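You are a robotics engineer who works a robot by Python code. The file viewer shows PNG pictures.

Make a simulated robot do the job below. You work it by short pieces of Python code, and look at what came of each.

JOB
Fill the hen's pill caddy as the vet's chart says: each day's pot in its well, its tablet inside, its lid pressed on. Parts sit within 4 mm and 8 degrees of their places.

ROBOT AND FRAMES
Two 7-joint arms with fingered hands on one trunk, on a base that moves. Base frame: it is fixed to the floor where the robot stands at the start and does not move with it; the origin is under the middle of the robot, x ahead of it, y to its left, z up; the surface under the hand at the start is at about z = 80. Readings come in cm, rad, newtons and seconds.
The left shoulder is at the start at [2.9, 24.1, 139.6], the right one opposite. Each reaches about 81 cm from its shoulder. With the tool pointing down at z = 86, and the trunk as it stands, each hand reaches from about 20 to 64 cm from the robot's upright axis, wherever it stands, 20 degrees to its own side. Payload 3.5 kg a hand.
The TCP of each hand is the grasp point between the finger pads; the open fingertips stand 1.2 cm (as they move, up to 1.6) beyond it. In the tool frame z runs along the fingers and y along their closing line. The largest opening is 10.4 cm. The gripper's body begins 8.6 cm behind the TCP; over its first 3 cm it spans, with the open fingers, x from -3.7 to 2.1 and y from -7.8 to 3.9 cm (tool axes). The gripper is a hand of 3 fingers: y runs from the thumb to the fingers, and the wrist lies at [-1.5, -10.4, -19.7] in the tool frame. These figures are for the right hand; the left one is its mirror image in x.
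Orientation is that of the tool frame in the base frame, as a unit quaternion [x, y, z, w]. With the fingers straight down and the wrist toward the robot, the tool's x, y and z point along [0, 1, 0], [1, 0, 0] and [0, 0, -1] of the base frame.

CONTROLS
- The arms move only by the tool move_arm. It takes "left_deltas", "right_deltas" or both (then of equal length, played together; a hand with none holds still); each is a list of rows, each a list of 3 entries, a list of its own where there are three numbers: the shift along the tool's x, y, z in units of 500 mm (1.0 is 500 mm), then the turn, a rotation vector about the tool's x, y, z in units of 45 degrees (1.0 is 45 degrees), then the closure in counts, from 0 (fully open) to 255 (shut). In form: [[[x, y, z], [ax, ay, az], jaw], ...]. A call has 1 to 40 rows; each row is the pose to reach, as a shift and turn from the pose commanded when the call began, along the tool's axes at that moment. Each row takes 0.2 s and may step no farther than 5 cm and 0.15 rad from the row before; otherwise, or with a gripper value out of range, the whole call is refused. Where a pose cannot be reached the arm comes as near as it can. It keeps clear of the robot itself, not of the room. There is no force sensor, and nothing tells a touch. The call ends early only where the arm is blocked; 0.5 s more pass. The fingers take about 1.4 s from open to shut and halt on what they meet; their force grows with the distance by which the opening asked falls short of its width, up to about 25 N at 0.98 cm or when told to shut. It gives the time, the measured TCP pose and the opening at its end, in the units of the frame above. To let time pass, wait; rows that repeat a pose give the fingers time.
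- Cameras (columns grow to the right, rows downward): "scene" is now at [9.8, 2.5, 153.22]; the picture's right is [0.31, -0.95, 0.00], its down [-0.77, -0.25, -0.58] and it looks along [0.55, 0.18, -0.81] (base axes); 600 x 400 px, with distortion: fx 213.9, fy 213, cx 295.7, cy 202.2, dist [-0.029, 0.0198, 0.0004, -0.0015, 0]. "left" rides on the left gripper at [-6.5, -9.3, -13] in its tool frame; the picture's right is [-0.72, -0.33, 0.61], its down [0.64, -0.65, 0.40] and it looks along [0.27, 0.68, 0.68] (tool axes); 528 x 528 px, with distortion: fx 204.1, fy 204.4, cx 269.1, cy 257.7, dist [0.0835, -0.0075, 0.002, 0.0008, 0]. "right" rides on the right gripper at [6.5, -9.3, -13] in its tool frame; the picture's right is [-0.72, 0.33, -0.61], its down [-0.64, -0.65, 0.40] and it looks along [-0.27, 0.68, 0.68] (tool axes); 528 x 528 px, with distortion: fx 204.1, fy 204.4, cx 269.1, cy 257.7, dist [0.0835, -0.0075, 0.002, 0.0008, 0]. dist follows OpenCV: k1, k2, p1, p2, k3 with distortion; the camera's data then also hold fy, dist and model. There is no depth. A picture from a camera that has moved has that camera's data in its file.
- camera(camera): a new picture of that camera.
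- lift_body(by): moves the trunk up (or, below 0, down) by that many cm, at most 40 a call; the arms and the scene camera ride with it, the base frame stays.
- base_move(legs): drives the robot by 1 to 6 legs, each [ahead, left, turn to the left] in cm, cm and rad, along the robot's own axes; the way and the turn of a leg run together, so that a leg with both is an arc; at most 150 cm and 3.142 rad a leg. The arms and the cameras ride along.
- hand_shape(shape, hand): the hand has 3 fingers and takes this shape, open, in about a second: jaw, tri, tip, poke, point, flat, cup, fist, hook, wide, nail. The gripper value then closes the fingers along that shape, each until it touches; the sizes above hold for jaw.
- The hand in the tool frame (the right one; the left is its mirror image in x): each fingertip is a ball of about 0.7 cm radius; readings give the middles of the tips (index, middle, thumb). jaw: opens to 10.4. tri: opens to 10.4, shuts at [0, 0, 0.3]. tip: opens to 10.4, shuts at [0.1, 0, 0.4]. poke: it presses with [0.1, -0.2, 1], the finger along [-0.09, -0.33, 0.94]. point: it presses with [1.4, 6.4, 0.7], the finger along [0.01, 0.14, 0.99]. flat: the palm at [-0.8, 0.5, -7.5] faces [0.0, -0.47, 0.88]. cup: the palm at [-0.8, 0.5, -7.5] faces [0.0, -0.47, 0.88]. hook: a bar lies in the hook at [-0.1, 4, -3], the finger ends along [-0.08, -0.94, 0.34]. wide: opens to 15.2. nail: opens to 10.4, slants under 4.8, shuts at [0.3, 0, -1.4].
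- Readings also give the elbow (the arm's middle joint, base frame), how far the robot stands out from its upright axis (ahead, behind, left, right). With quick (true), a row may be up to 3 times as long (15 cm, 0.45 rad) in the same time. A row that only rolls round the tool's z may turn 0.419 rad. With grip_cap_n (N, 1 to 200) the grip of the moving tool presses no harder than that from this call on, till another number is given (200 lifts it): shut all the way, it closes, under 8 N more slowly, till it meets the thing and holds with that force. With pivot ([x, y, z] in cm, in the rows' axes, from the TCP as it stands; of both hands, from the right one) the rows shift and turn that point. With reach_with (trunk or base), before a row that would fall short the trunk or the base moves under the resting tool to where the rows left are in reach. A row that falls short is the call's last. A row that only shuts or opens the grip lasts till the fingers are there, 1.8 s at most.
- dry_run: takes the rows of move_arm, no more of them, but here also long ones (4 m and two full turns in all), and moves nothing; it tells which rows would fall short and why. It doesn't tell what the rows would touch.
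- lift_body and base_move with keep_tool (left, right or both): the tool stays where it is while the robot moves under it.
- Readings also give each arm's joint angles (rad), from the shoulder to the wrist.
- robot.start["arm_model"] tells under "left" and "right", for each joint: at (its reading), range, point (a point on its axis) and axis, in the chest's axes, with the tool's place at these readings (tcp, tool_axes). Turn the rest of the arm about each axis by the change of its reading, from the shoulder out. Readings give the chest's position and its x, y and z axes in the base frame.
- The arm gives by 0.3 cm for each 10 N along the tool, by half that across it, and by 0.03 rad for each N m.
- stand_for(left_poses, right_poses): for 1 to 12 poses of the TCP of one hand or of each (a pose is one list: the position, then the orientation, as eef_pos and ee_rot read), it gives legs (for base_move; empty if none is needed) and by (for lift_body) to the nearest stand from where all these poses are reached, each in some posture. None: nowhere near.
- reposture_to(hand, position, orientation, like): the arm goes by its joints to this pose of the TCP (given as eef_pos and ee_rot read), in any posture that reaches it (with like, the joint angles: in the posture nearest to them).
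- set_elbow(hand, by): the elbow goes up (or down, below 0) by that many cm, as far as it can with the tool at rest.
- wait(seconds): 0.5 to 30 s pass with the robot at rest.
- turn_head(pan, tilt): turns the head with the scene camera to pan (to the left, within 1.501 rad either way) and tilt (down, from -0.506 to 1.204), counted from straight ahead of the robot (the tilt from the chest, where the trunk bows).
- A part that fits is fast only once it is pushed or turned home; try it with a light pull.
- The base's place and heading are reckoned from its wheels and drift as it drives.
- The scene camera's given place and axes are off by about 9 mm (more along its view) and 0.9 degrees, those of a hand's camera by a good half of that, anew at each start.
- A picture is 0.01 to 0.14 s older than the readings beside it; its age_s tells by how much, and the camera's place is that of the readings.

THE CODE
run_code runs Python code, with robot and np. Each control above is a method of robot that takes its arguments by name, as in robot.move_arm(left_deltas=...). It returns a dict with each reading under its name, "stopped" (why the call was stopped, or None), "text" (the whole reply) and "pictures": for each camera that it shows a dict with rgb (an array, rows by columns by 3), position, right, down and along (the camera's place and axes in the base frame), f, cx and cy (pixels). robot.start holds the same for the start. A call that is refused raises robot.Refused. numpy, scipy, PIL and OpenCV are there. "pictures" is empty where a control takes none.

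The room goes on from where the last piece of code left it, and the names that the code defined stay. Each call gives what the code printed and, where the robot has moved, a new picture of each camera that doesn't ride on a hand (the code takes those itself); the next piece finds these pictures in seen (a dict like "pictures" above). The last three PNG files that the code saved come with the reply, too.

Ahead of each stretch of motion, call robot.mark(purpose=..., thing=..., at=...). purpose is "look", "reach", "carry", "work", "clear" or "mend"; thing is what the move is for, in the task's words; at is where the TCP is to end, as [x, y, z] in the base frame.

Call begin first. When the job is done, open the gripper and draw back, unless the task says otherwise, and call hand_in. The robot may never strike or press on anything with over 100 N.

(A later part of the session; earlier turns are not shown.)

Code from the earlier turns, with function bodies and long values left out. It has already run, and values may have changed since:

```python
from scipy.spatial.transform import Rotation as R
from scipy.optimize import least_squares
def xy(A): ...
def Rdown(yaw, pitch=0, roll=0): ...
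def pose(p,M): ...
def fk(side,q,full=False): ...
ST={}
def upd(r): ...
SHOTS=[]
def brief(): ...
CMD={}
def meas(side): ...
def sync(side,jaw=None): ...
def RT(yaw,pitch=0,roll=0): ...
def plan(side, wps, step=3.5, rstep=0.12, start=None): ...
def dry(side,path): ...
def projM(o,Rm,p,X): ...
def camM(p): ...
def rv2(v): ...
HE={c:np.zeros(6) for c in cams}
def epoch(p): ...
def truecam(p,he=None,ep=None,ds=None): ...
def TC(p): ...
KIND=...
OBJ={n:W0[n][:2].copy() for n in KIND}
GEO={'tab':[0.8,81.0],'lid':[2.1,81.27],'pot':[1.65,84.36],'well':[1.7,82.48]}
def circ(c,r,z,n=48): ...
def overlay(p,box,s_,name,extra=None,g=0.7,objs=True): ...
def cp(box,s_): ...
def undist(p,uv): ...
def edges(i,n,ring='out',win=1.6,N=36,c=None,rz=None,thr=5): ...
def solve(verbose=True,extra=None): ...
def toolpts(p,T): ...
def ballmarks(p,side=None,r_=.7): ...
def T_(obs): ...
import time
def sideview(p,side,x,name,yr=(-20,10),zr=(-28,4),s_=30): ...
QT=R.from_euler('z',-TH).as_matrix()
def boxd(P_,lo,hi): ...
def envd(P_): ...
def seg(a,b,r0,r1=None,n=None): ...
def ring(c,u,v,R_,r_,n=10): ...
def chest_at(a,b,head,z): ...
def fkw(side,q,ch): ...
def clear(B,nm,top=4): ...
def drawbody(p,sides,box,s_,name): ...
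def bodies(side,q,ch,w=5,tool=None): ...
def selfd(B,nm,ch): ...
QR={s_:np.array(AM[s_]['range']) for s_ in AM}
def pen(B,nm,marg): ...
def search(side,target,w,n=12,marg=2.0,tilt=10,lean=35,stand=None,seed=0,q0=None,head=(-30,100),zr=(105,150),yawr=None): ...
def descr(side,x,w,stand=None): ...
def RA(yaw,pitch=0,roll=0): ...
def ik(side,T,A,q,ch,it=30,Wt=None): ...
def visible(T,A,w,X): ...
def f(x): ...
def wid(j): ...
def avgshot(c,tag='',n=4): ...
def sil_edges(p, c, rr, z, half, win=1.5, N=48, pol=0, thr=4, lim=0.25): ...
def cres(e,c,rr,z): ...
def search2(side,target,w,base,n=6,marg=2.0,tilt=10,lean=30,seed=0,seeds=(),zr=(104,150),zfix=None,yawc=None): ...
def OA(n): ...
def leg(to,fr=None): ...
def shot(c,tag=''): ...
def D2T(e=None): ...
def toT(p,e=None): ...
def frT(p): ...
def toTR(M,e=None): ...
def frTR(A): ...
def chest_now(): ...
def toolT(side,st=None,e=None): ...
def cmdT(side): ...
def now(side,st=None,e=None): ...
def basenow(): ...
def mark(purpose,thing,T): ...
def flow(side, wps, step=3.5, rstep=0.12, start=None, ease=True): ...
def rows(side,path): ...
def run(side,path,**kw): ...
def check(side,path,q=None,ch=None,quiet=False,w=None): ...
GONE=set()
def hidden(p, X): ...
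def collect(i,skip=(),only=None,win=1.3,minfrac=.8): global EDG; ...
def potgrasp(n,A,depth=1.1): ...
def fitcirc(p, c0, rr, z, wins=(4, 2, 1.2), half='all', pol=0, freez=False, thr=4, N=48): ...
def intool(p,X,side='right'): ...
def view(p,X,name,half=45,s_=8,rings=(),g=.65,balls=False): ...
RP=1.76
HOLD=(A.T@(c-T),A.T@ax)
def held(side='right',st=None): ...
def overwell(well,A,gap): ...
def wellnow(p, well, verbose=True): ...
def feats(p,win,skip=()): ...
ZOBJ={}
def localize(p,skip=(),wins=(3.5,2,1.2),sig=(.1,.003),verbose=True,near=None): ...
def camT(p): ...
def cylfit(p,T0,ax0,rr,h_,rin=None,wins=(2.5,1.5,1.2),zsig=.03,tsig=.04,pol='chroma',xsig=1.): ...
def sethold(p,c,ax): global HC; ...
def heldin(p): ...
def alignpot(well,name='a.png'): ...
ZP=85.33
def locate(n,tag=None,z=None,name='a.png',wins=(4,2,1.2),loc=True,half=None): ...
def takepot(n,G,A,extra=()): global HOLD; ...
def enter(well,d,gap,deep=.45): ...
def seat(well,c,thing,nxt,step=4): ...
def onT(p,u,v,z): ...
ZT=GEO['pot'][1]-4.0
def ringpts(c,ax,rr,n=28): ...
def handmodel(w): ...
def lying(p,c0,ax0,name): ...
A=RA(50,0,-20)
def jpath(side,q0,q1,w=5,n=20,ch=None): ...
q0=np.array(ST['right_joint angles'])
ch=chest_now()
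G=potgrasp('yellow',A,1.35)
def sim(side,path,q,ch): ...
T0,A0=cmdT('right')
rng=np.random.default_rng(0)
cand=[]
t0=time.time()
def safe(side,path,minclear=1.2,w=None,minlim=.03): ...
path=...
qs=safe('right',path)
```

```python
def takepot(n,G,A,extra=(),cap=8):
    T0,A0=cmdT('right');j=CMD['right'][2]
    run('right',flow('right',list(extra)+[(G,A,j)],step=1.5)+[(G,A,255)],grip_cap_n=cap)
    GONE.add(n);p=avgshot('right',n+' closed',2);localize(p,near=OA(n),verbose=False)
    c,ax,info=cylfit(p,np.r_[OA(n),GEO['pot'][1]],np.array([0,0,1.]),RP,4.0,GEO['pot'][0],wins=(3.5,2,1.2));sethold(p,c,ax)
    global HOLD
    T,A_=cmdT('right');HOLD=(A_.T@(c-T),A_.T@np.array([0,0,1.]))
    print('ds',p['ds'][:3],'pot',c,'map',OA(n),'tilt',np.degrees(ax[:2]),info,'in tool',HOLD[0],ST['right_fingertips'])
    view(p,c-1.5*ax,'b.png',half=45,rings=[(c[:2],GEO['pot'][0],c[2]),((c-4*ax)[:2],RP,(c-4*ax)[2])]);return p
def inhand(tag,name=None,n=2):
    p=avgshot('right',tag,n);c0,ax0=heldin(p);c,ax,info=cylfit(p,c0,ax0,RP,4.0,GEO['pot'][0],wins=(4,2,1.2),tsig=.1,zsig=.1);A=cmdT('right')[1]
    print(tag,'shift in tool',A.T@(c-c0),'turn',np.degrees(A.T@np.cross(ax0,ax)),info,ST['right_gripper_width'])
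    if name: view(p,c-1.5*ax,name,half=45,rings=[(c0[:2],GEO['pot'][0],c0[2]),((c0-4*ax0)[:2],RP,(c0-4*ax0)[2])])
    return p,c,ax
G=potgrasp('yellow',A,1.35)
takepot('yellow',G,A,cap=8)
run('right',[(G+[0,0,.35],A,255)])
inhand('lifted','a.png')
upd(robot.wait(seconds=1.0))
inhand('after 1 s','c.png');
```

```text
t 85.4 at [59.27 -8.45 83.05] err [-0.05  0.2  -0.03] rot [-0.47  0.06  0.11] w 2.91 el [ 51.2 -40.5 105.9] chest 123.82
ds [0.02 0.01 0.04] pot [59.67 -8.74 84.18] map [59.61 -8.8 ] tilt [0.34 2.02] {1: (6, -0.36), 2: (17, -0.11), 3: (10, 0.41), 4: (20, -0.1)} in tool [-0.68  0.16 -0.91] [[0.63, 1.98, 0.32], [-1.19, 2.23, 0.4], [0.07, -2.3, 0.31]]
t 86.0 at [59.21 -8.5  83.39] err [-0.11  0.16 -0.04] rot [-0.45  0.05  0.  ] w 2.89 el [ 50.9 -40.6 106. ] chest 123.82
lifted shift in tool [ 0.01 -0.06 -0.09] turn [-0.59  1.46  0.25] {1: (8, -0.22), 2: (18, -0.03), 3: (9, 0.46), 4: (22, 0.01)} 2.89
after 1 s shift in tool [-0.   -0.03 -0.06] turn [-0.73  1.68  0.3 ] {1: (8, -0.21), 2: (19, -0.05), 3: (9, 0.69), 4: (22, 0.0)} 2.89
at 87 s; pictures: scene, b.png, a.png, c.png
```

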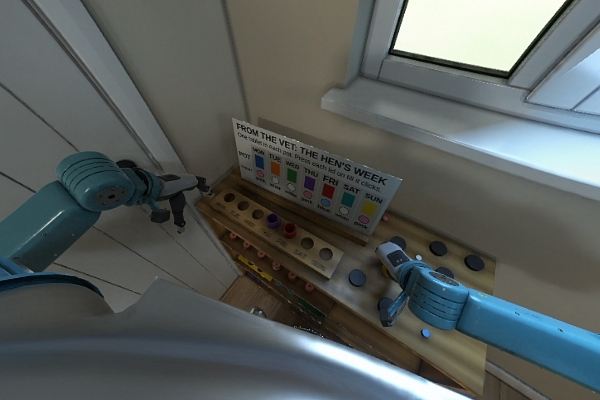

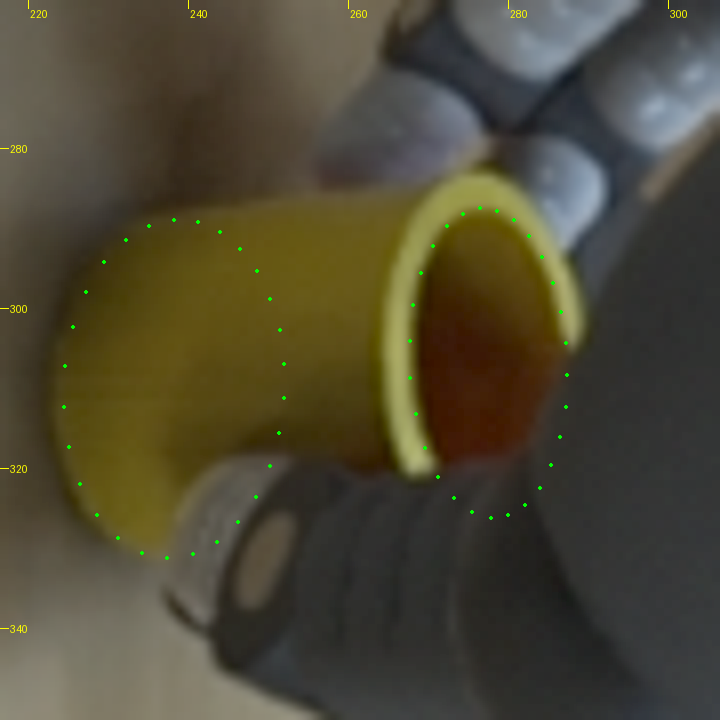

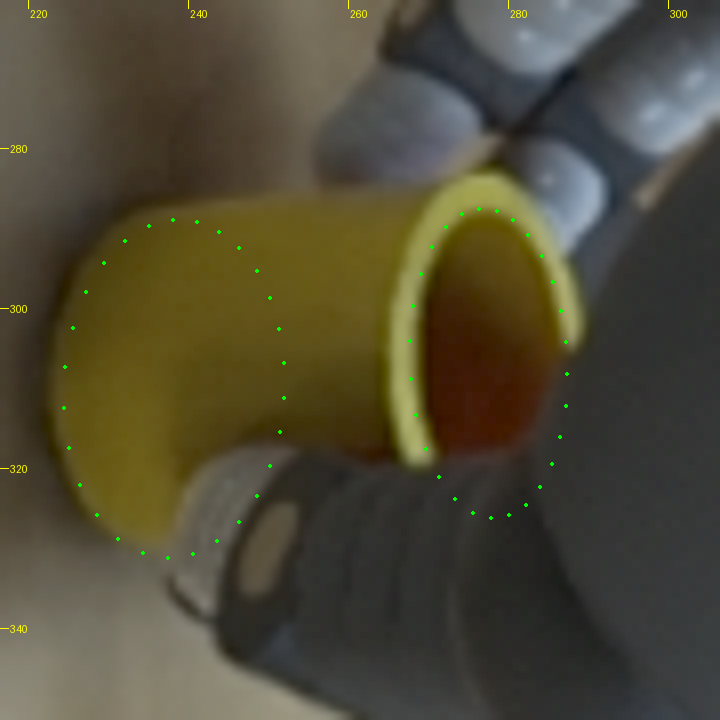

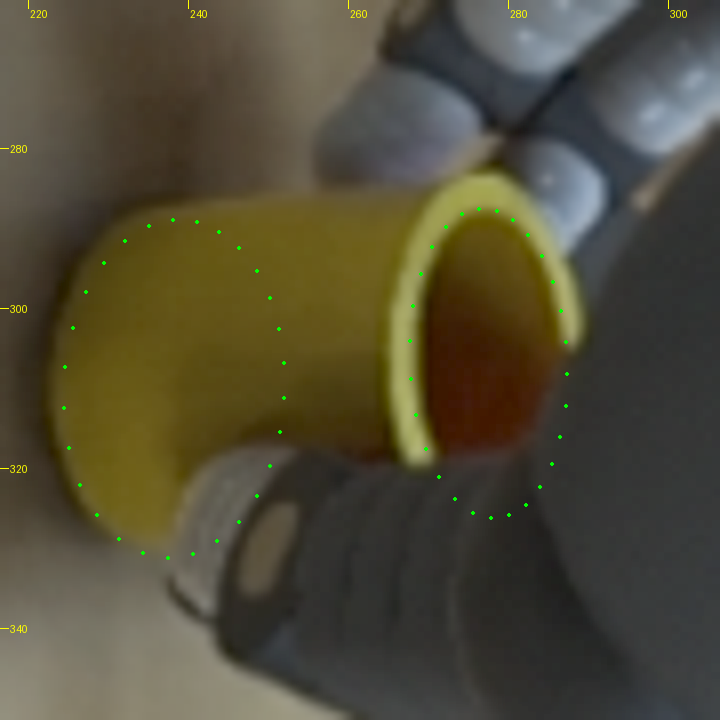

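```python
p=SHOTS[-1];localize(p,verbose=False);c0,ax0=heldin(p);c,ax,info=cylfit(p,c0,ax0,RP,4.0,GEO['pot'][0],wins=(3,2,1.2));sethold(p,c,ax);print(c,np.degrees(ax[:2]))
T,A=cmdT('right');HOLD=(A.T@(c-T),A.T@ax)
def level(A,frac=1.):
    ax=A@HOLD[1];return rv2(np.cross(ax,[0,0,1.])*frac)@A
A2=level(RA(50,0,-20),.7);H=overwell('sun',A2,.45)+[0,.1,0]
path=flow('right',[(T+[-.3,.3,2.2],A,255),([55.5,-1,86.6],A2,255),(H+[.1,-1,.8],A2,255),(H,A2,255)],step=2.8);safe('right',path,w=3)
mark('carry','yellow pot',overwell('sun',A2,-1.15));run('right',path)
d,gap,c,ax,p=alignpot('sun')
```

```text
[59.68 -8.74 84.48] [1.51 0.5 ]
9 rows; [('middle-chart', (4.4, 1)), ('index-foot', (4.5, 0)), ('index-chart', (4.7, 0)), ('tip-foot', (4.7, 2))] lim 0.2 (4, 1) ikerr 0.0 self 4.5 q [ 0.85  0.18 -1.54  1.99  0.02 -1.69  0.87] el [ 51.4 -23.5 101.4]
t 89.3 at [53.36  7.77 85.75] err [ 0.09  0.33 -0.1 ] rot [-0.45 -0.08  0.01] w 2.87 el [ 51.4 -22.9 101.4] chest 123.92
ds [ 0.06 -0.09 -0.04] moved [-0.04  0.01  0.01] tilt [-1.61  2.29] {1: (7, -0.33), 2: (17, -0.0), 3: (9, 0.33), 4: (18, -0.01)} top [53.64  7.29 86.92] corr [-0.16  0.11] gap 0.48
at 89 s; pictures: scene, a.png
```

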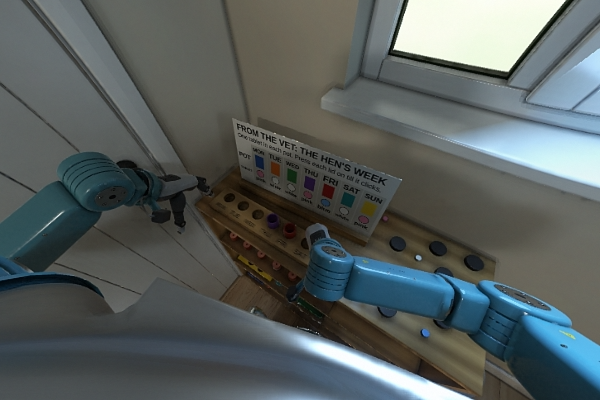

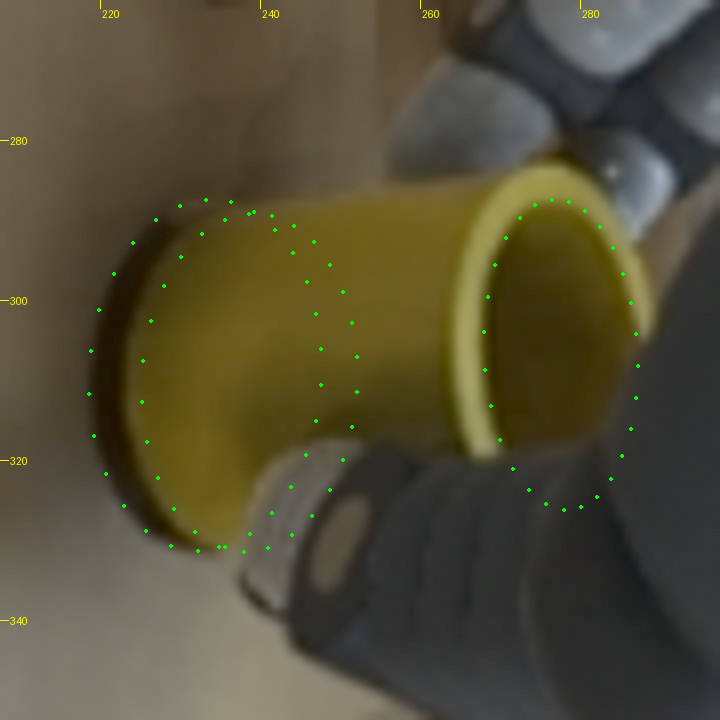

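```python
c0,ax0=heldin(p)
c,ax,info=cylfit(p,c0,ax0,RP,4.0,GEO['pot'][0],pol=0,wins=(3,2,1.2));bt=c-4*ax;print(c,np.degrees(ax[:2]),info,bt,OA('sun')-bt[:2])
view(p,c-2.5*ax,'b.png',half=45,rings=[(OA('sun'),*GEO['well']),(bt[:2],RP,bt[2]),(c[:2],GEO['pot'][0],c[2])])
```

```text
[53.55  7.28 86.94] [0.31 1.42] {1: (5, -0.47), 2: (18, -0.11), 3: (9, 0.01), 4: (18, -0.04)} [53.52  7.19 82.94] [0.06 0.05]
at 89 s; pictures: b.png
```

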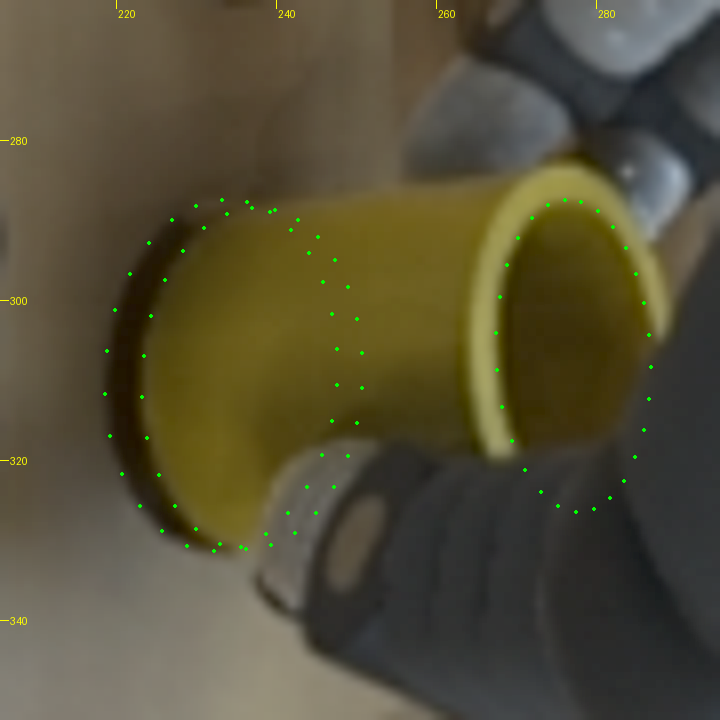

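```python
sethold(p,c,ax)
POL=0
def alignpot(well,name='a.png'):
    p=avgshot('right','over '+well,3);localize(p,skip=[well],near=OA(well),verbose=False)
    c0,ax0=heldin(p);c,ax,info=cylfit(p,c0,ax0,RP,4.0,GEO['pot'][0],pol=POL,wins=(3,2,1.2));bt=c-4*ax;d=OA(well)-bt[:2]
    print('ds',p['ds'][:3],'moved',c-c0,'tilt',np.degrees(ax[:2]),info,'top',c,'corr',d,'by top',OA(well)-c[:2],'gap',round(bt[2]-GEO['well'][1],2))
    view(p,c-2.5*ax,name,half=45,rings=[(OA(well),*GEO['well']),(bt[:2],RP,bt[2]),(c[:2],GEO['pot'][0],c[2])])
    return d,bt[2]-GEO['well'][1],c,ax,p
d,gap,c,ax,p=enter('sun',[.04,.03],.49)
```

```text
t 90.3 at [53.18  7.75 84.96] err [-0.14  0.29  0.05] rot [-0.39 -0.23  0.03] w 2.88 el [ 51.2 -23.  101. ] chest 123.92
ds [-0.02 -0.14  0.08] moved [ 0.09  0.03 -0.01] tilt [-3.59  2.29] {1: (6, -0.05), 2: (19, 0.07), 3: (8, -0.31), 4: (19, 0.02)} top [53.6   7.35 86.13] corr [-0.26  0.04] by top [-0.01 -0.12] gap -0.31
at 90 s; pictures: scene, a.png
```

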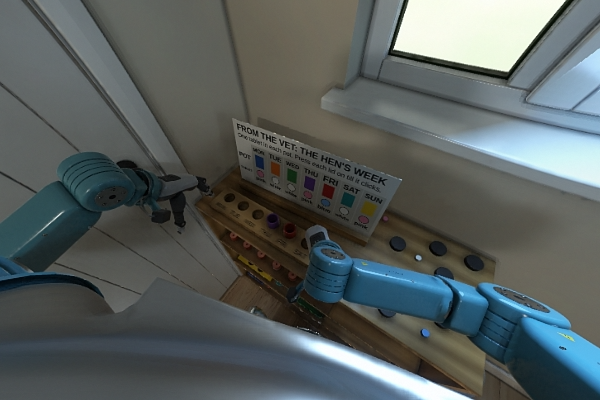

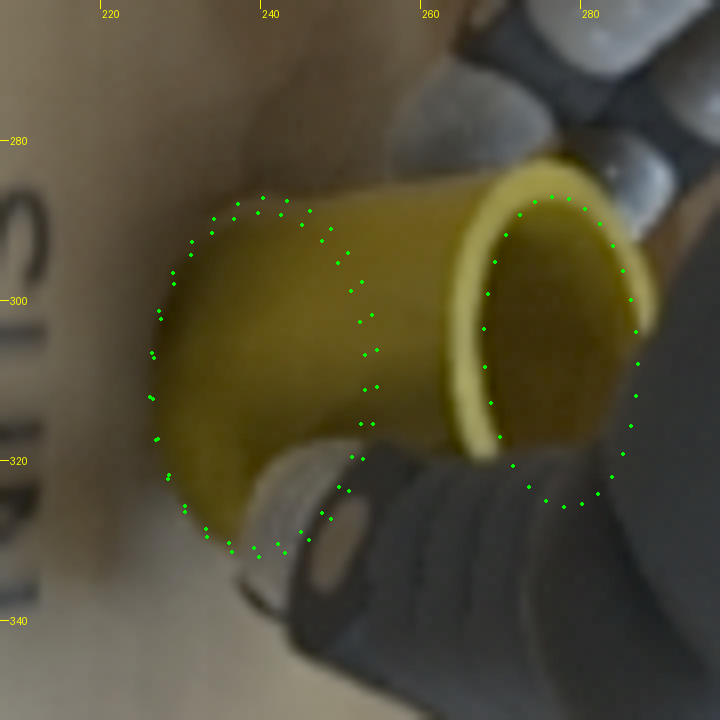

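```python
seat('sun',c,'yellow pot',np.array([-.5,-3,4.5]))
def tabgrasp(n,A): return np.r_[OA(n),ZT+.68]-A@np.array([-.2,.0,.39])
T=cmdT('right')[0];A=RA(55);G=tabgrasp('blue',A);JT=180
path=flow('right',[(T+[-1,-9,0],RA(52,0,-12),150),(G+[.3,3,4.5],A,JT),(G+[0,0,2],A,JT)],step=4);safe('right',path)
mark('reach','blue tablet',G);run('right',path)
p,f_=locate('blue',name='b.png');print(ST['right_fingertips'])
```

```text
t 91.1 at [53.18  7.64 84.03] err [-0.14  0.26  0.  ] rot [-0.37 -0.23 -0.08] w 2.88 el [ 51.  -23.4 101.2] chest 123.92
t 93.4 at [52.82  4.6  88.54] err [0.01 0.22 0.01] rot [-0.34 -0.1   0.06] w 5.0 el [ 52.3 -25.2 102.2] chest 123.89
placed (array([53.63,  7.11, 85.33]), 48, 0.09) (array([53.54,  7.09, 85.41]), 48, 0.02) well [53.59  7.23]
8 rows; [('tip-foot', (8.0, 0)), ('middle-chart', (8.6, 0)), ('middle-foot', (8.6, 0)), ('palm-table', (9.7, 7))] lim -0.06 (4, 4) ikerr 0.0 self -0.0 q [ 0.59  1.44 -1.51  2.44  0.05 -0.6   0.95] el [ 41.9 -53.9 117.9]
Traceback (most recent call last):
  File "code59", line 5, in <module>
    path=flow('right',[(T+[-1,-9,0],RA(52,0,-12),150),(G+[.3,3,4.5],A,JT),(G+[0,0,2],A,JT)],step=4);safe('right',path)
                                                                                                    ~~~~^^^^^^^^^^^^^^
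  File "code53", line 10, in safe
    assert t.startswith('every row'),t[:400]
           ~~~~~~~~~~~~^^^^^^^^^^^^^
AssertionError: right hand would fall short: row 4, 5, 6, 7, 8 (row 4: joint 4 at its end (1 is at the shoulder); short by 2.0 cm and 0.035 rad; another posture of the arm reaches the last pose; with reach_with the robot looks for a place from which the rows are in reach)
right fingertips at the last pose, as now bent (base frame): [[53.3, -10.7, 82.8], [54.8, -11.5, 82.8], [50.8, -16.7, 82.9]]
at 93 s; pictures: scene, a.png
```

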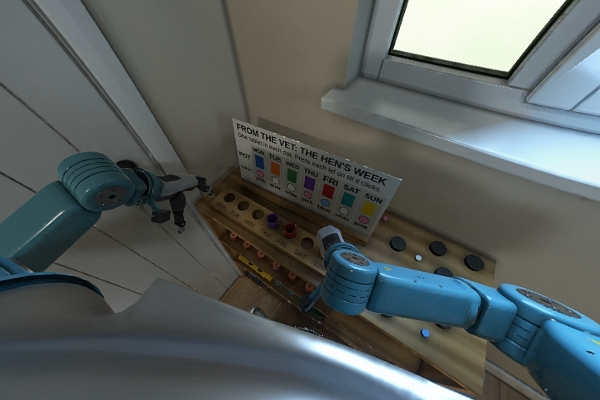

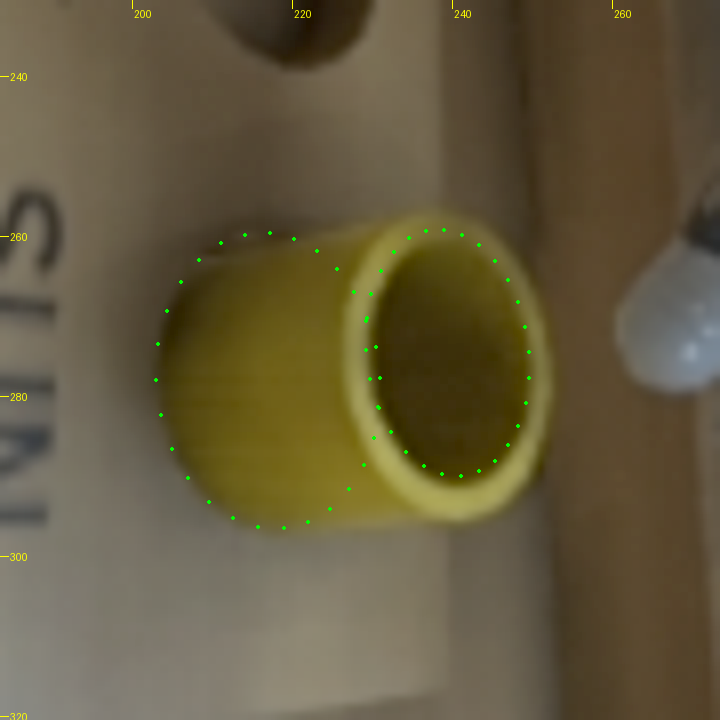

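```python
A=RA(82);G=tabgrasp('blue',A)
path=flow('right',[(T+[1,-7,-.3],RA(68,0,-4),150),(G+[1,4,4],A,JT),(G+[0,0,2],A,JT)],step=4);safe('right',path)
mark('reach','blue tablet',G);run('right',path)
p,f_=locate('blue',name='b.png');print(ST['right_fingertips'])
```

```text
10 rows; [('tip-foot', (7.3, 1)), ('middle-chart', (7.8, 1)), ('middle-foot', (7.9, 1)), ('tip-chart', (8.0, 1))] lim 0.12 (4, 6) ikerr 0.0 self 3.8 q [ 0.83  1.45 -1.62  2.31  0.95 -0.4  -0.18] el [ 42.8 -53.7 118.7]
t 95.9 at [ 49.78 -21.02  83.25] err [-0.1   0.09  0.02] rot [ 0.    0.   -0.08] w 3.17 el [ 42.9 -53.7 118.5] chest 123.83
ds [ 0.01  0.03 -0.01  0.02 -0.   -0.  ] blue map [ 50.08 -21.14] seen (array([ 50.03, -21.18,  80.88]), 28, 0.19)
[[0.52, 2.17, 0.44], [-1.08, 2.18, 0.42], [0.01, -2.31, 0.32]]
at 96 s; pictures: scene, b.png
```

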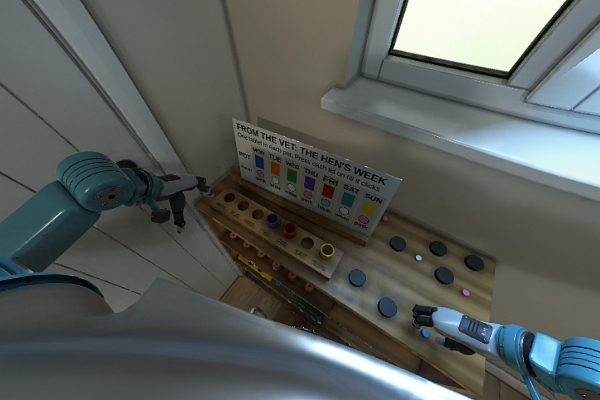

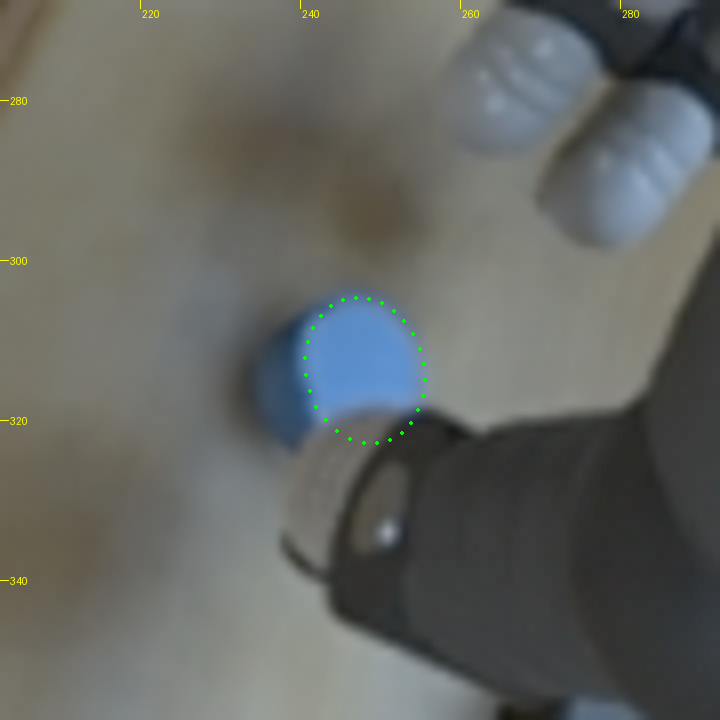

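```python
RTB=GEO['tab'][0];HTB=.72
def tabview(p,c,name,half=32):
    view(p,c,name,half=half,s_=11,rings=[(c[:2],RTB,c[2]),(c[:2],RTB,c[2]-HTB)],balls=False)
run('right',flow('right',[(G+[0,0,.5],A,JT),(G,A,JT)],step=1.))
p=avgshot('right','blue at',2);localize(p,skip=['blue'],verbose=False);print(p['ds'],ST['right_fingertips']);tabview(p,np.r_[OA('blue'),GEO['tab'][1]],'a.png')
run('right',[(G,A,255)],grip_cap_n=5)
p=avgshot('right','blue closed',2);localize(p,skip=['blue'],verbose=False);print(p['ds'],ST['right_fingertips']);c=np.r_[OA('blue'),GEO['tab'][1]];tabview(p,c,'b.png');sethold(p,c,np.array([0,0,1.]))
run('right',[(G+[0,0,.5],A,255),(G+[0,0,1.2],A,255)])
p=avgshot('right','blue lifted',2);print(ST['right_fingertips']);tabview(p,heldin(p)[0],'c.png')
```

```text
t 96.9 at [ 49.86 -20.94  81.24] err [-0.02  0.17  0.01] rot [ 0.02  0.11 -0.08] w 3.17 el [ 43.5 -53.1 117.3] chest 123.83
[ 0.11  0.05  0.12  0.   -0.   -0.  ] [[0.52, 2.17, 0.44], [-1.08, 2.18, 0.42], [0.01, -2.31, 0.32]]
t 98.4 at [ 49.87 -20.94  81.26] err [-0.01  0.17  0.03] rot [ 0.11 -0.02 -0.19] w 0.86 el [ 43.5 -53.1 117.3] chest 123.83
[ 0.1   0.05  0.12  0.   -0.   -0.  ] [[0.61, 1.0, 0.38], [-1.09, 0.89, 0.44], [-0.04, -1.46, 0.31]]
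t 99.2 at [ 49.87 -21.07  82.4 ] err [-0.01  0.05 -0.03] rot [ 0.11 -0.02 -0.19] w 0.85 el [ 42.9 -53.5 118. ] chest 123.84
[[0.63, 1.06, 0.43], [-1.09, 0.89, 0.44], [0.09, -1.47, 0.2]]
at 99 s; pictures: scene, a.png, b.png, c.png
```

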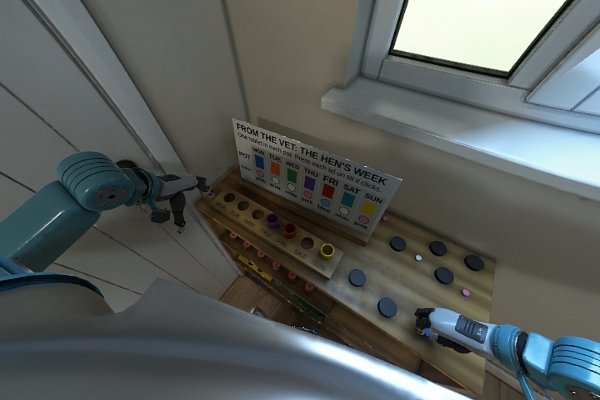

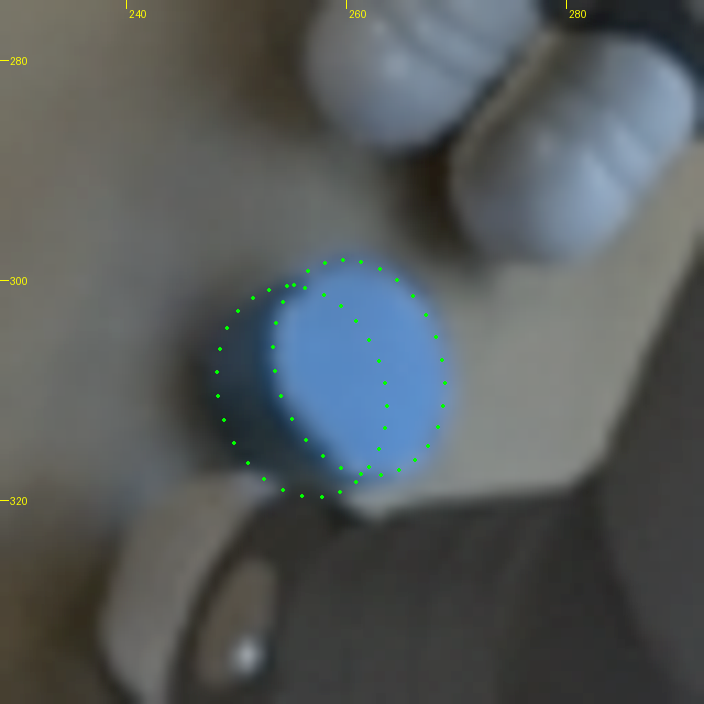

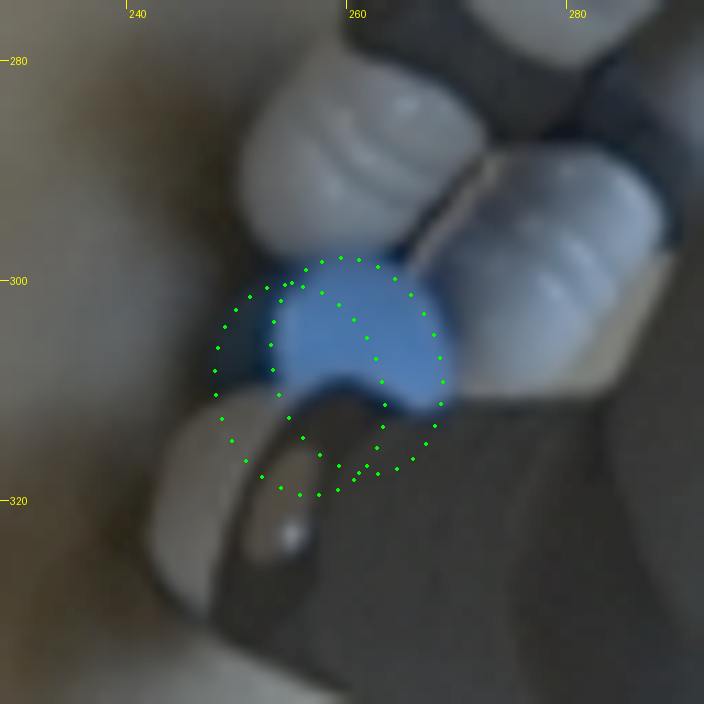

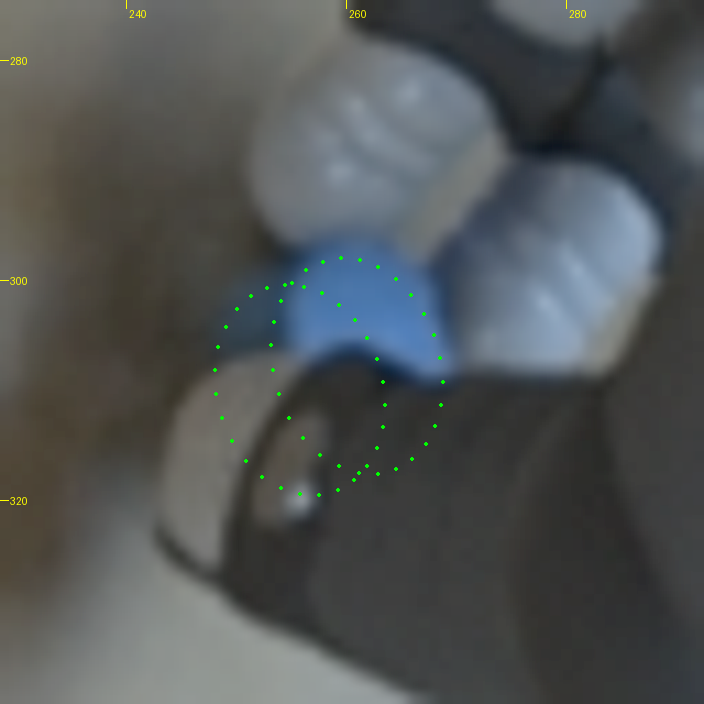

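```python
def tabfit(p,c0,wins=(3,2,1.2)):
    # top face of a held tablet, from the colour edge wherever it shows
    o,M=camT(p);c=np.array(c0,float)
    for win in wins:
        e=sil_edges(p,(QT.T@c)[:2],RTB,c[2],'all',win=win,N=48,thr=6)
        oo,d,w,E=e;X=oo+d*((c[2]-oo[2])/d[:,2])[:,None];rel=(X@QT.T-c)@cmdT('right')[1];k=rel[:,1]>-.15
        e=(oo,d[k],w[k],E[k]);so=least_squares(lambda x:cres(e,x,RTB,c[2]),(QT.T@c)[:2],loss='cauchy',f_scale=.4);c[:2]=(QT@np.r_[so.x,0])[:2]
    return c,int(k.sum()),round(float(np.median(np.abs(so.fun))),2)
localize(p,skip=['blue'],verbose=False);c0=heldin(p)[0];c,n_,r_=tabfit(p,c0);print(c-c0,n_,r_);sethold(p,c,np.array([0,0,1.]));GONE.add('blue')
T,A=cmdT('right');HOLD=(A.T@(c-T),A.T@np.array([0,0,1.]));print(HOLD[0])
def overpot(well,A,gap): return np.r_[OA('p_'+well),ZP+gap+HTB]-A@HOLD[0]
A2=RA(55);H=overpot('fri',A2,.5)+[0,.1,0]
path=flow('right',[(T+[.5,1.5,2.5],A,255),([52.5,-8,88],RA(76),255),([53.3,8,88.6],RA(62),255),(H+[0,-1.5,1],A2,255),(H,A2,255)],step=3.2);safe('right',path,w=1)
mark('carry','blue tablet',overpot('fri',A2,.15));run('right',path)
def aligntab(well,name='a.png'):
    p=avgshot('right','tab over '+well,3);n='p_'+well;localize(p,near=OA(n),verbose=False)
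    c0=heldin(p)[0];c,n_,r_=tabfit(p,c0);f_=fitcirc(p,OA(n),GEO['pot'][0],ZP,wins=(2,1.2))
    d=OA(n)-c[:2];print('ds',p['ds'][:3],'moved',c-c0,n_,r_,'pot',OA(n),f_,'corr',d,'gap',round(c[2]-HTB-ZP,2),ST['right_gripper_width'])
    view(p,c,name,half=36,s_=10,rings=[(c[:2],RTB,c[2]),(OA(n),GEO['pot'][0],ZP)]);return d,c[2]-HTB-ZP,c,p
d,gap,c,p=aligntab('fri')
```

```text
[0.05 0.13 0.  ] 25 0.28
[-0.28  0.12  0.47]
15 rows; [('middle-chart', (6.7, 14)), ('tip-foot', (6.7, 14)), ('middle-foot', (7.0, 14)), ('palm-chart', (7.8, 13))] lim 0.11 (4, 2) ikerr 0.0 self 4.3 q [ 0.94  0.   -1.4   1.65  0.37 -1.3   0.85] el [ 52.2 -17.7 103.8]
t 102.7 at [53.32 19.62 86.79] err [ 0.11  0.34 -0.23] rot [-0.45 -0.19  0.19] w 0.78 el [ 52.6 -17.1 104.2] chest 123.85
ds [ 0.13 -0.13 -0.04] moved [-0.07 -0.01  0.  ] 16 0.25 pot [53.5  19.12] (array([53.5 , 19.15, 85.33]), 13, 0.07) corr [ 0.07 -0.09] gap 0.29 0.78
at 103 s; pictures: scene, a.png
```

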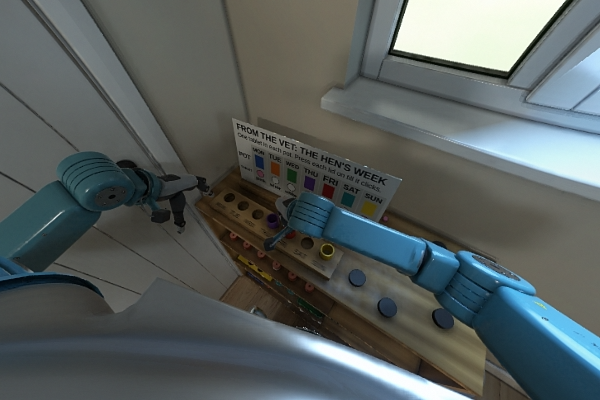

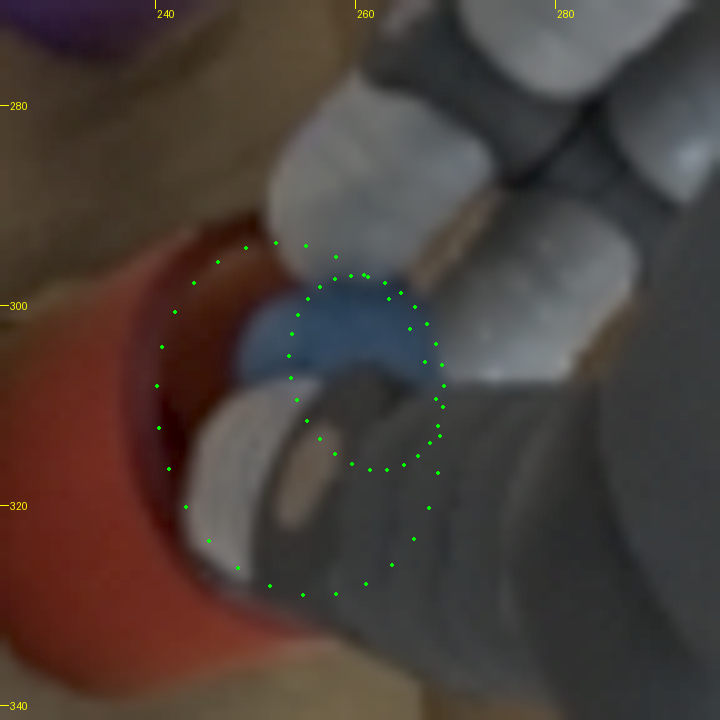

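```python
def droptab(well,d,gap,thing,after):
    T,A=cmdT('right');T=T+[d[0],d[1],-(gap-.1)]
    run('right',[(T,A,255),(T,A,255),(T,A,200),(T,A,200)])
    mark('clear',thing,after[-1][0])
    path=flow('right',[(T+[0,0,1.5],A,190)]+after,step=3.2);safe('right',path);run('right',path)
def inpot(p,well,name='a.png',half=26):
    n='p_'+well;c=np.r_[OA(n),ZP];zt=ZP-4+.3+HTB
    view(p,c-[0,0,1.5],name,half=half,s_=14,g=.45,rings=[(OA(n),GEO['pot'][0],ZP),(OA(n),RTB,zt)])
    o=camT(p)[0];print(well,'view angle',np.degrees(np.arctan2(np.linalg.norm(o[:2]-c[:2]),o[2]-ZP)).round(0))
droptab('fri',d,gap,'blue tablet',[([55.5,21.5,95],RA(80),JT)])
p=avgshot('right','fri inside',6);localize(p,near=OA('fri'),verbose=False);inpot(p,'fri')
```

```text
t 104.3 at [53.44 19.52 86.62] err [ 0.16  0.33 -0.21] rot [-0.19 -0.17  0.19] w 2.31 el [ 52.5 -17.7 104. ] chest 123.85
6 rows; [('middle-chart', (6.4, 5)), ('tip-chart', (6.9, 5)), ('tip-foot', (7.0, 0)), ('palm-chart', (7.1, 5))] lim 0.4 (2, 5) ikerr 0.0 self 4.5 q [ 1.18 -0.   -1.31  1.56  0.86 -1.18  0.32] el [ 56.1 -16.6 109.9]
t 106.0 at [55.59 21.83 94.84] err [ 0.09  0.33 -0.16] rot [-0.24 -0.08  0.2 ] w 3.13 el [ 55.9 -16.  109.5] chest 123.85
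fri view angle 19.0
at 106 s; pictures: scene, a.png
```

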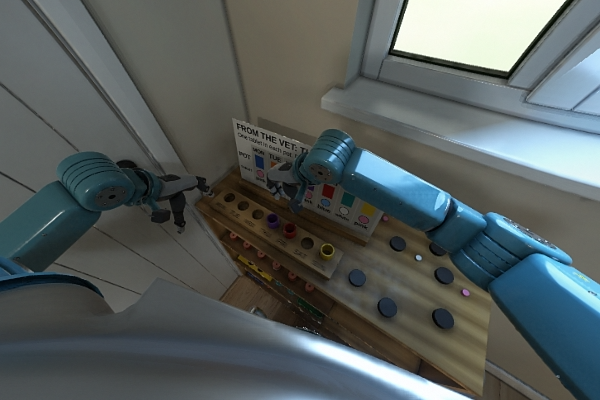

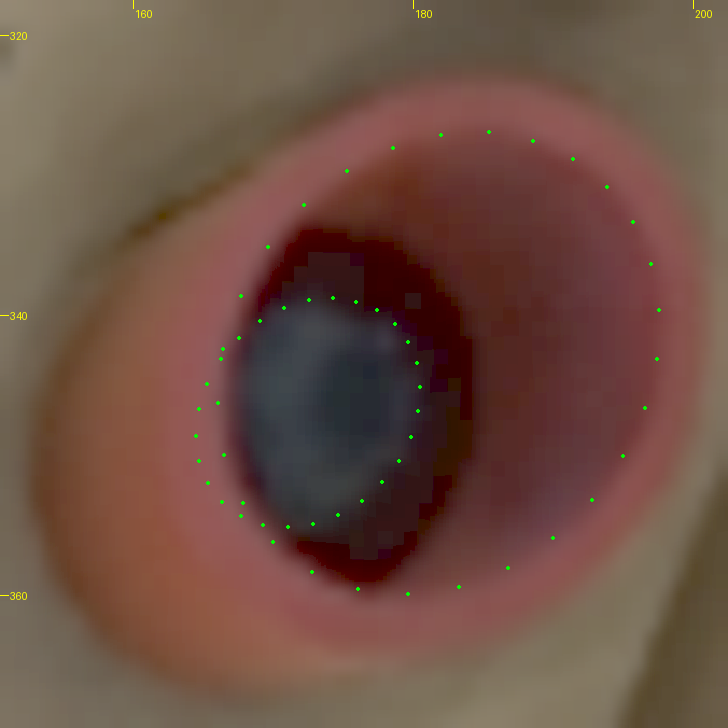

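```python
def survey(names_,cam='scene'):
    p=avgshot(cam,'survey',3);localize(p,skip=names_,verbose=False,sig=(.15,.003))
    for n in names_:
        k=KIND[n];f_=fitcirc(p,OA(n),GEO[k][0],ZOBJ.get(n,GEO[k][1]),half='far' if k=='lid' else 'all',pol=1 if k=='lid' else 0,wins=(2,1.2))
        print(n,None if f_ is None else (f_[0][:2]-OA(n),f_[1:]),end='; ')
    print();return p
survey(['pinkR','pinkF','white','lidE','lidD'])
def taketab(n,G,A,cap=4):
    global HOLD
    run('right',[(G,A,255)],grip_cap_n=cap)
    p=avgshot('right',n+' closed',2);localize(p,skip=[n],near=OA(n),verbose=False);c=np.r_[OA(n),GEO['tab'][1]];tabview(p,c,'b.png');sethold(p,c,np.array([0,0,1.]));GONE.add(n)
    print(p['ds'][:3],ST['right_fingertips'])
    run('right',[(G+[0,0,.5],A,255),(G+[0,0,1.3],A,255)])
    p=avgshot('right',n+' lifted',2);localize(p,near=OA(n),verbose=False);c0=heldin(p)[0];c,n_,r_=tabfit(p,c0);sethold(p,c,np.array([0,0,1.]))
    T,A=cmdT('right');HOLD=(A.T@(c-T),A.T@np.array([0,0,1.]));print('shift',c-c0,n_,r_,'in tool',HOLD[0],ST['right_fingertips']);tabview(p,c,'c.png')
T=cmdT('right')[0];A=RA(32);G=tabgrasp('pinkR',A)
path=flow('right',[([57,0,93],RA(70),JT),([63.5,-22,87],RA(42),JT),(G+[0,0,2],A,JT)],step=4.2)+flow('right',[(G,A,JT)],step=.9,start=(G+[0,0,2],A,JT));safe('right',path)
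mark('reach','pink tablet',G);run('right',path)
p=avgshot('right','pinkR at',2);localize(p,skip=['pinkR'],verbose=False);f_=fitcirc(p,OA('pinkR'),*GEO['tab']);print(f_,A.T@(f_[0]-p['ds'][:3]@QT.T-G))
assert np.linalg.norm(f_[0][:2]-OA('pinkR'))<.3
taketab('pinkR',G,A)
```

```text
pinkR (array([ 0.02, -0.04]), (48, 0.1)); pinkF (array([0.01, 0.04]), (44, 0.06)); white (array([ 0.  , -0.03]), (48, 0.1)); lidE (array([ 0.02, -0.01]), (21, 0.02)); lidD (array([0.12, 0.05]), (21, 0.08)); 
18 rows; [('middle-chart', (4.4, 6)), ('tip-chart', (5.5, 6)), ('palm-chart', (5.7, 6)), ('index-chart', (5.8, 7))] lim 0.19 (4, 7) ikerr 0.0 self 6.1 q [ 0.48  1.36 -1.12  2.05  0.42 -0.55  0.92] el [ 42.9 -53.2 116. ]
t 109.9 at [ 64.67 -26.93  81.33] err [0.03 0.23 0.1 ] rot [-0.57 -0.04  0.11] w 3.13 el [ 42.9 -53.2 115.6] chest 123.88
(array([ 64.79, -27.34,  80.88]), 29, 0.2) [-0.36 -0.08  0.46]
t 111.4 at [ 64.66 -26.95  81.35] err [0.03 0.21 0.12] rot [-0.57 -0.04  0.11] w 0.94 el [ 42.9 -53.2 115.6] chest 123.88
[-0.    0.13  0.07] [[0.61, 0.58, 0.4], [-1.06, 1.11, 0.44], [0.02, -1.69, 0.29]]
t 112.3 at [ 64.59 -27.    82.56] err [-0.05  0.16  0.03] rot [-0.57 -0.04  0.11] w 0.71 el [ 42.8 -53.3 116.9] chest 123.88
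shift [ 0.05 -0.27  0.  ] 16 0.24 in tool [-0.43 -0.16  0.42] [[0.6, 0.5, 0.32], [-1.14, 0.96, 0.34], [0.13, -1.39, 0.29]]
at 112 s; pictures: scene, b.png, c.png
```

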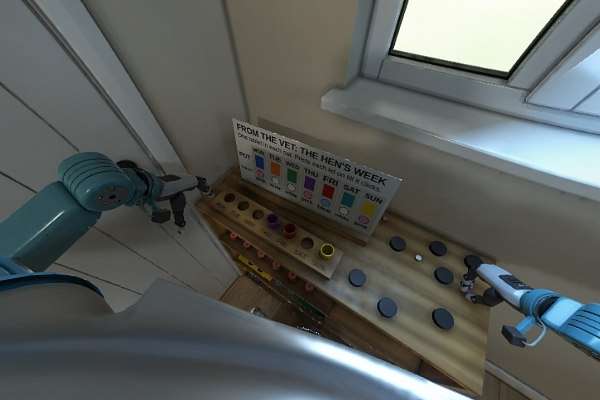

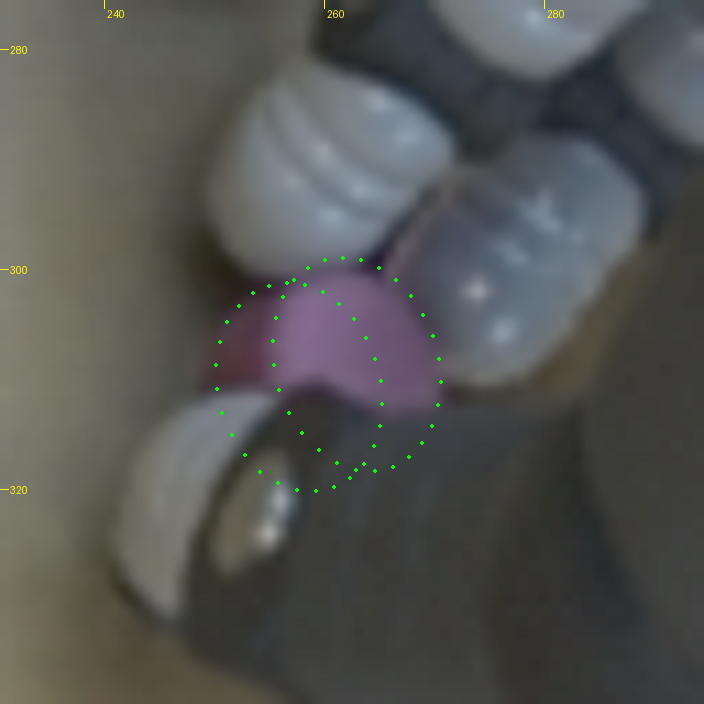

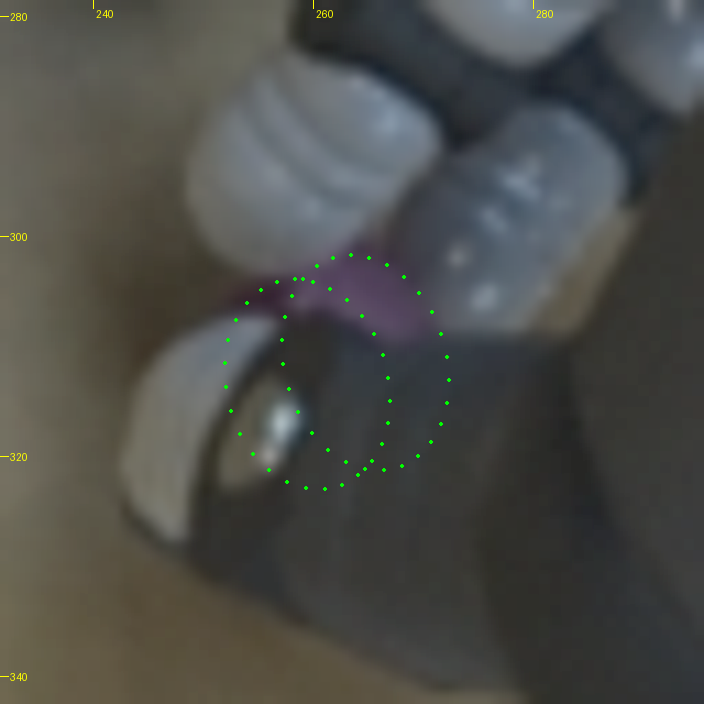

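```python
mark('mend','pink tablet',G)
run('right',[(G+[0,0,.5],A,255),(G+[0,0,-.05],A,255),(G+[0,0,-.05],A,JT)])
GONE.discard('pinkR')
def tabseen(n,tag='at',c0=None):
    p=avgshot('right',n+' '+tag,2);localize(p,skip=[n],near=OA(n),verbose=False);f_=fitcirc(p,OA(n) if c0 is None else c0,*GEO['tab'],wins=(5,2.5,1.2))
    OBJ[n]=(QT.T@f_[0])[:2]
    o,M=camT(p);o0,M0=truecam(p,ds=np.zeros(6));o0=QT@o0;M0=QT@M0
    # tablet in the tool frame, through the camera's mount (free of the readings' noise)
    rel=MOUNT[0]+MOUNT[1]@(M.T@(f_[0]-o));print(n,f_,'in tool',rel,'ds',p['ds'][:3]);tabview(p,f_[0],'a.png');return p,f_[0],rel
Rs=[];os_=[]
for p_ in SHOTS:
    if p_['cam']=='right':
        st=p_['st'];A_=R.from_quat(st['right_ee_rot']).as_matrix();o,M=camM(p_);os_.append(A_.T@(o-st['right_eef_pos']));Rs.append(A_.T@M)
Mm=R.from_matrix(np.array(Rs)).mean().as_matrix();om=np.median(os_,0);print(om,np.std(os_,0))
MOUNT=(om+Mm@HE['right'][:3],Mm@rv2(HE['right'][3:]))
p,c,rel=tabseen('pinkR',c0=c)
```

```text
t 114.0 at [ 64.68 -27.03  81.26] err [0.05 0.13 0.08] rot [-0.32 -0.07  0.21] w 3.12 el [ 43.3 -52.9 116.2] chest 123.88
[  6.52  -9.29 -13.01] [0.1  0.09 0.08]
Traceback (most recent call last):
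  File "code65", line 17, in <module>
    p,c,rel=tabseen('pinkR',c0=c)
            ~~~~~~~^^^^^^^^^^^^^^
  File "code65", line 7, in tabseen
    OBJ[n]=(QT.T@f_[0])[:2]
                 ~~^^^
TypeError: 'NoneType' object is not subscriptable
at 114 s; pictures: scene
```

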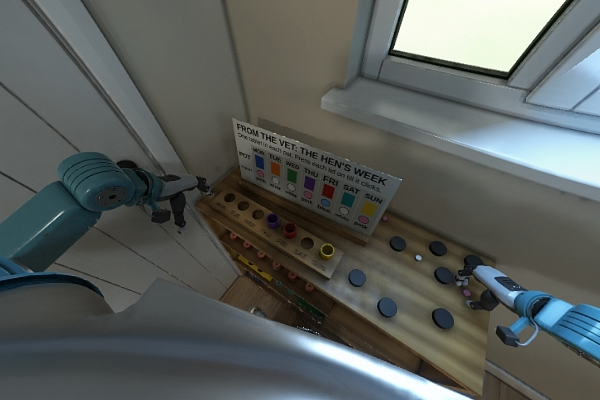

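```python
p=SHOTS[-1];tabview(p,np.r_[OA('pinkR'),GEO['tab'][1]],'a.png',half=36);print(p['ds'],c)
```

```text
[-0.01  0.15  0.19  0.   -0.   -0.  ] [53.43 19.21 86.34]
at 114 s; pictures: a.png
```

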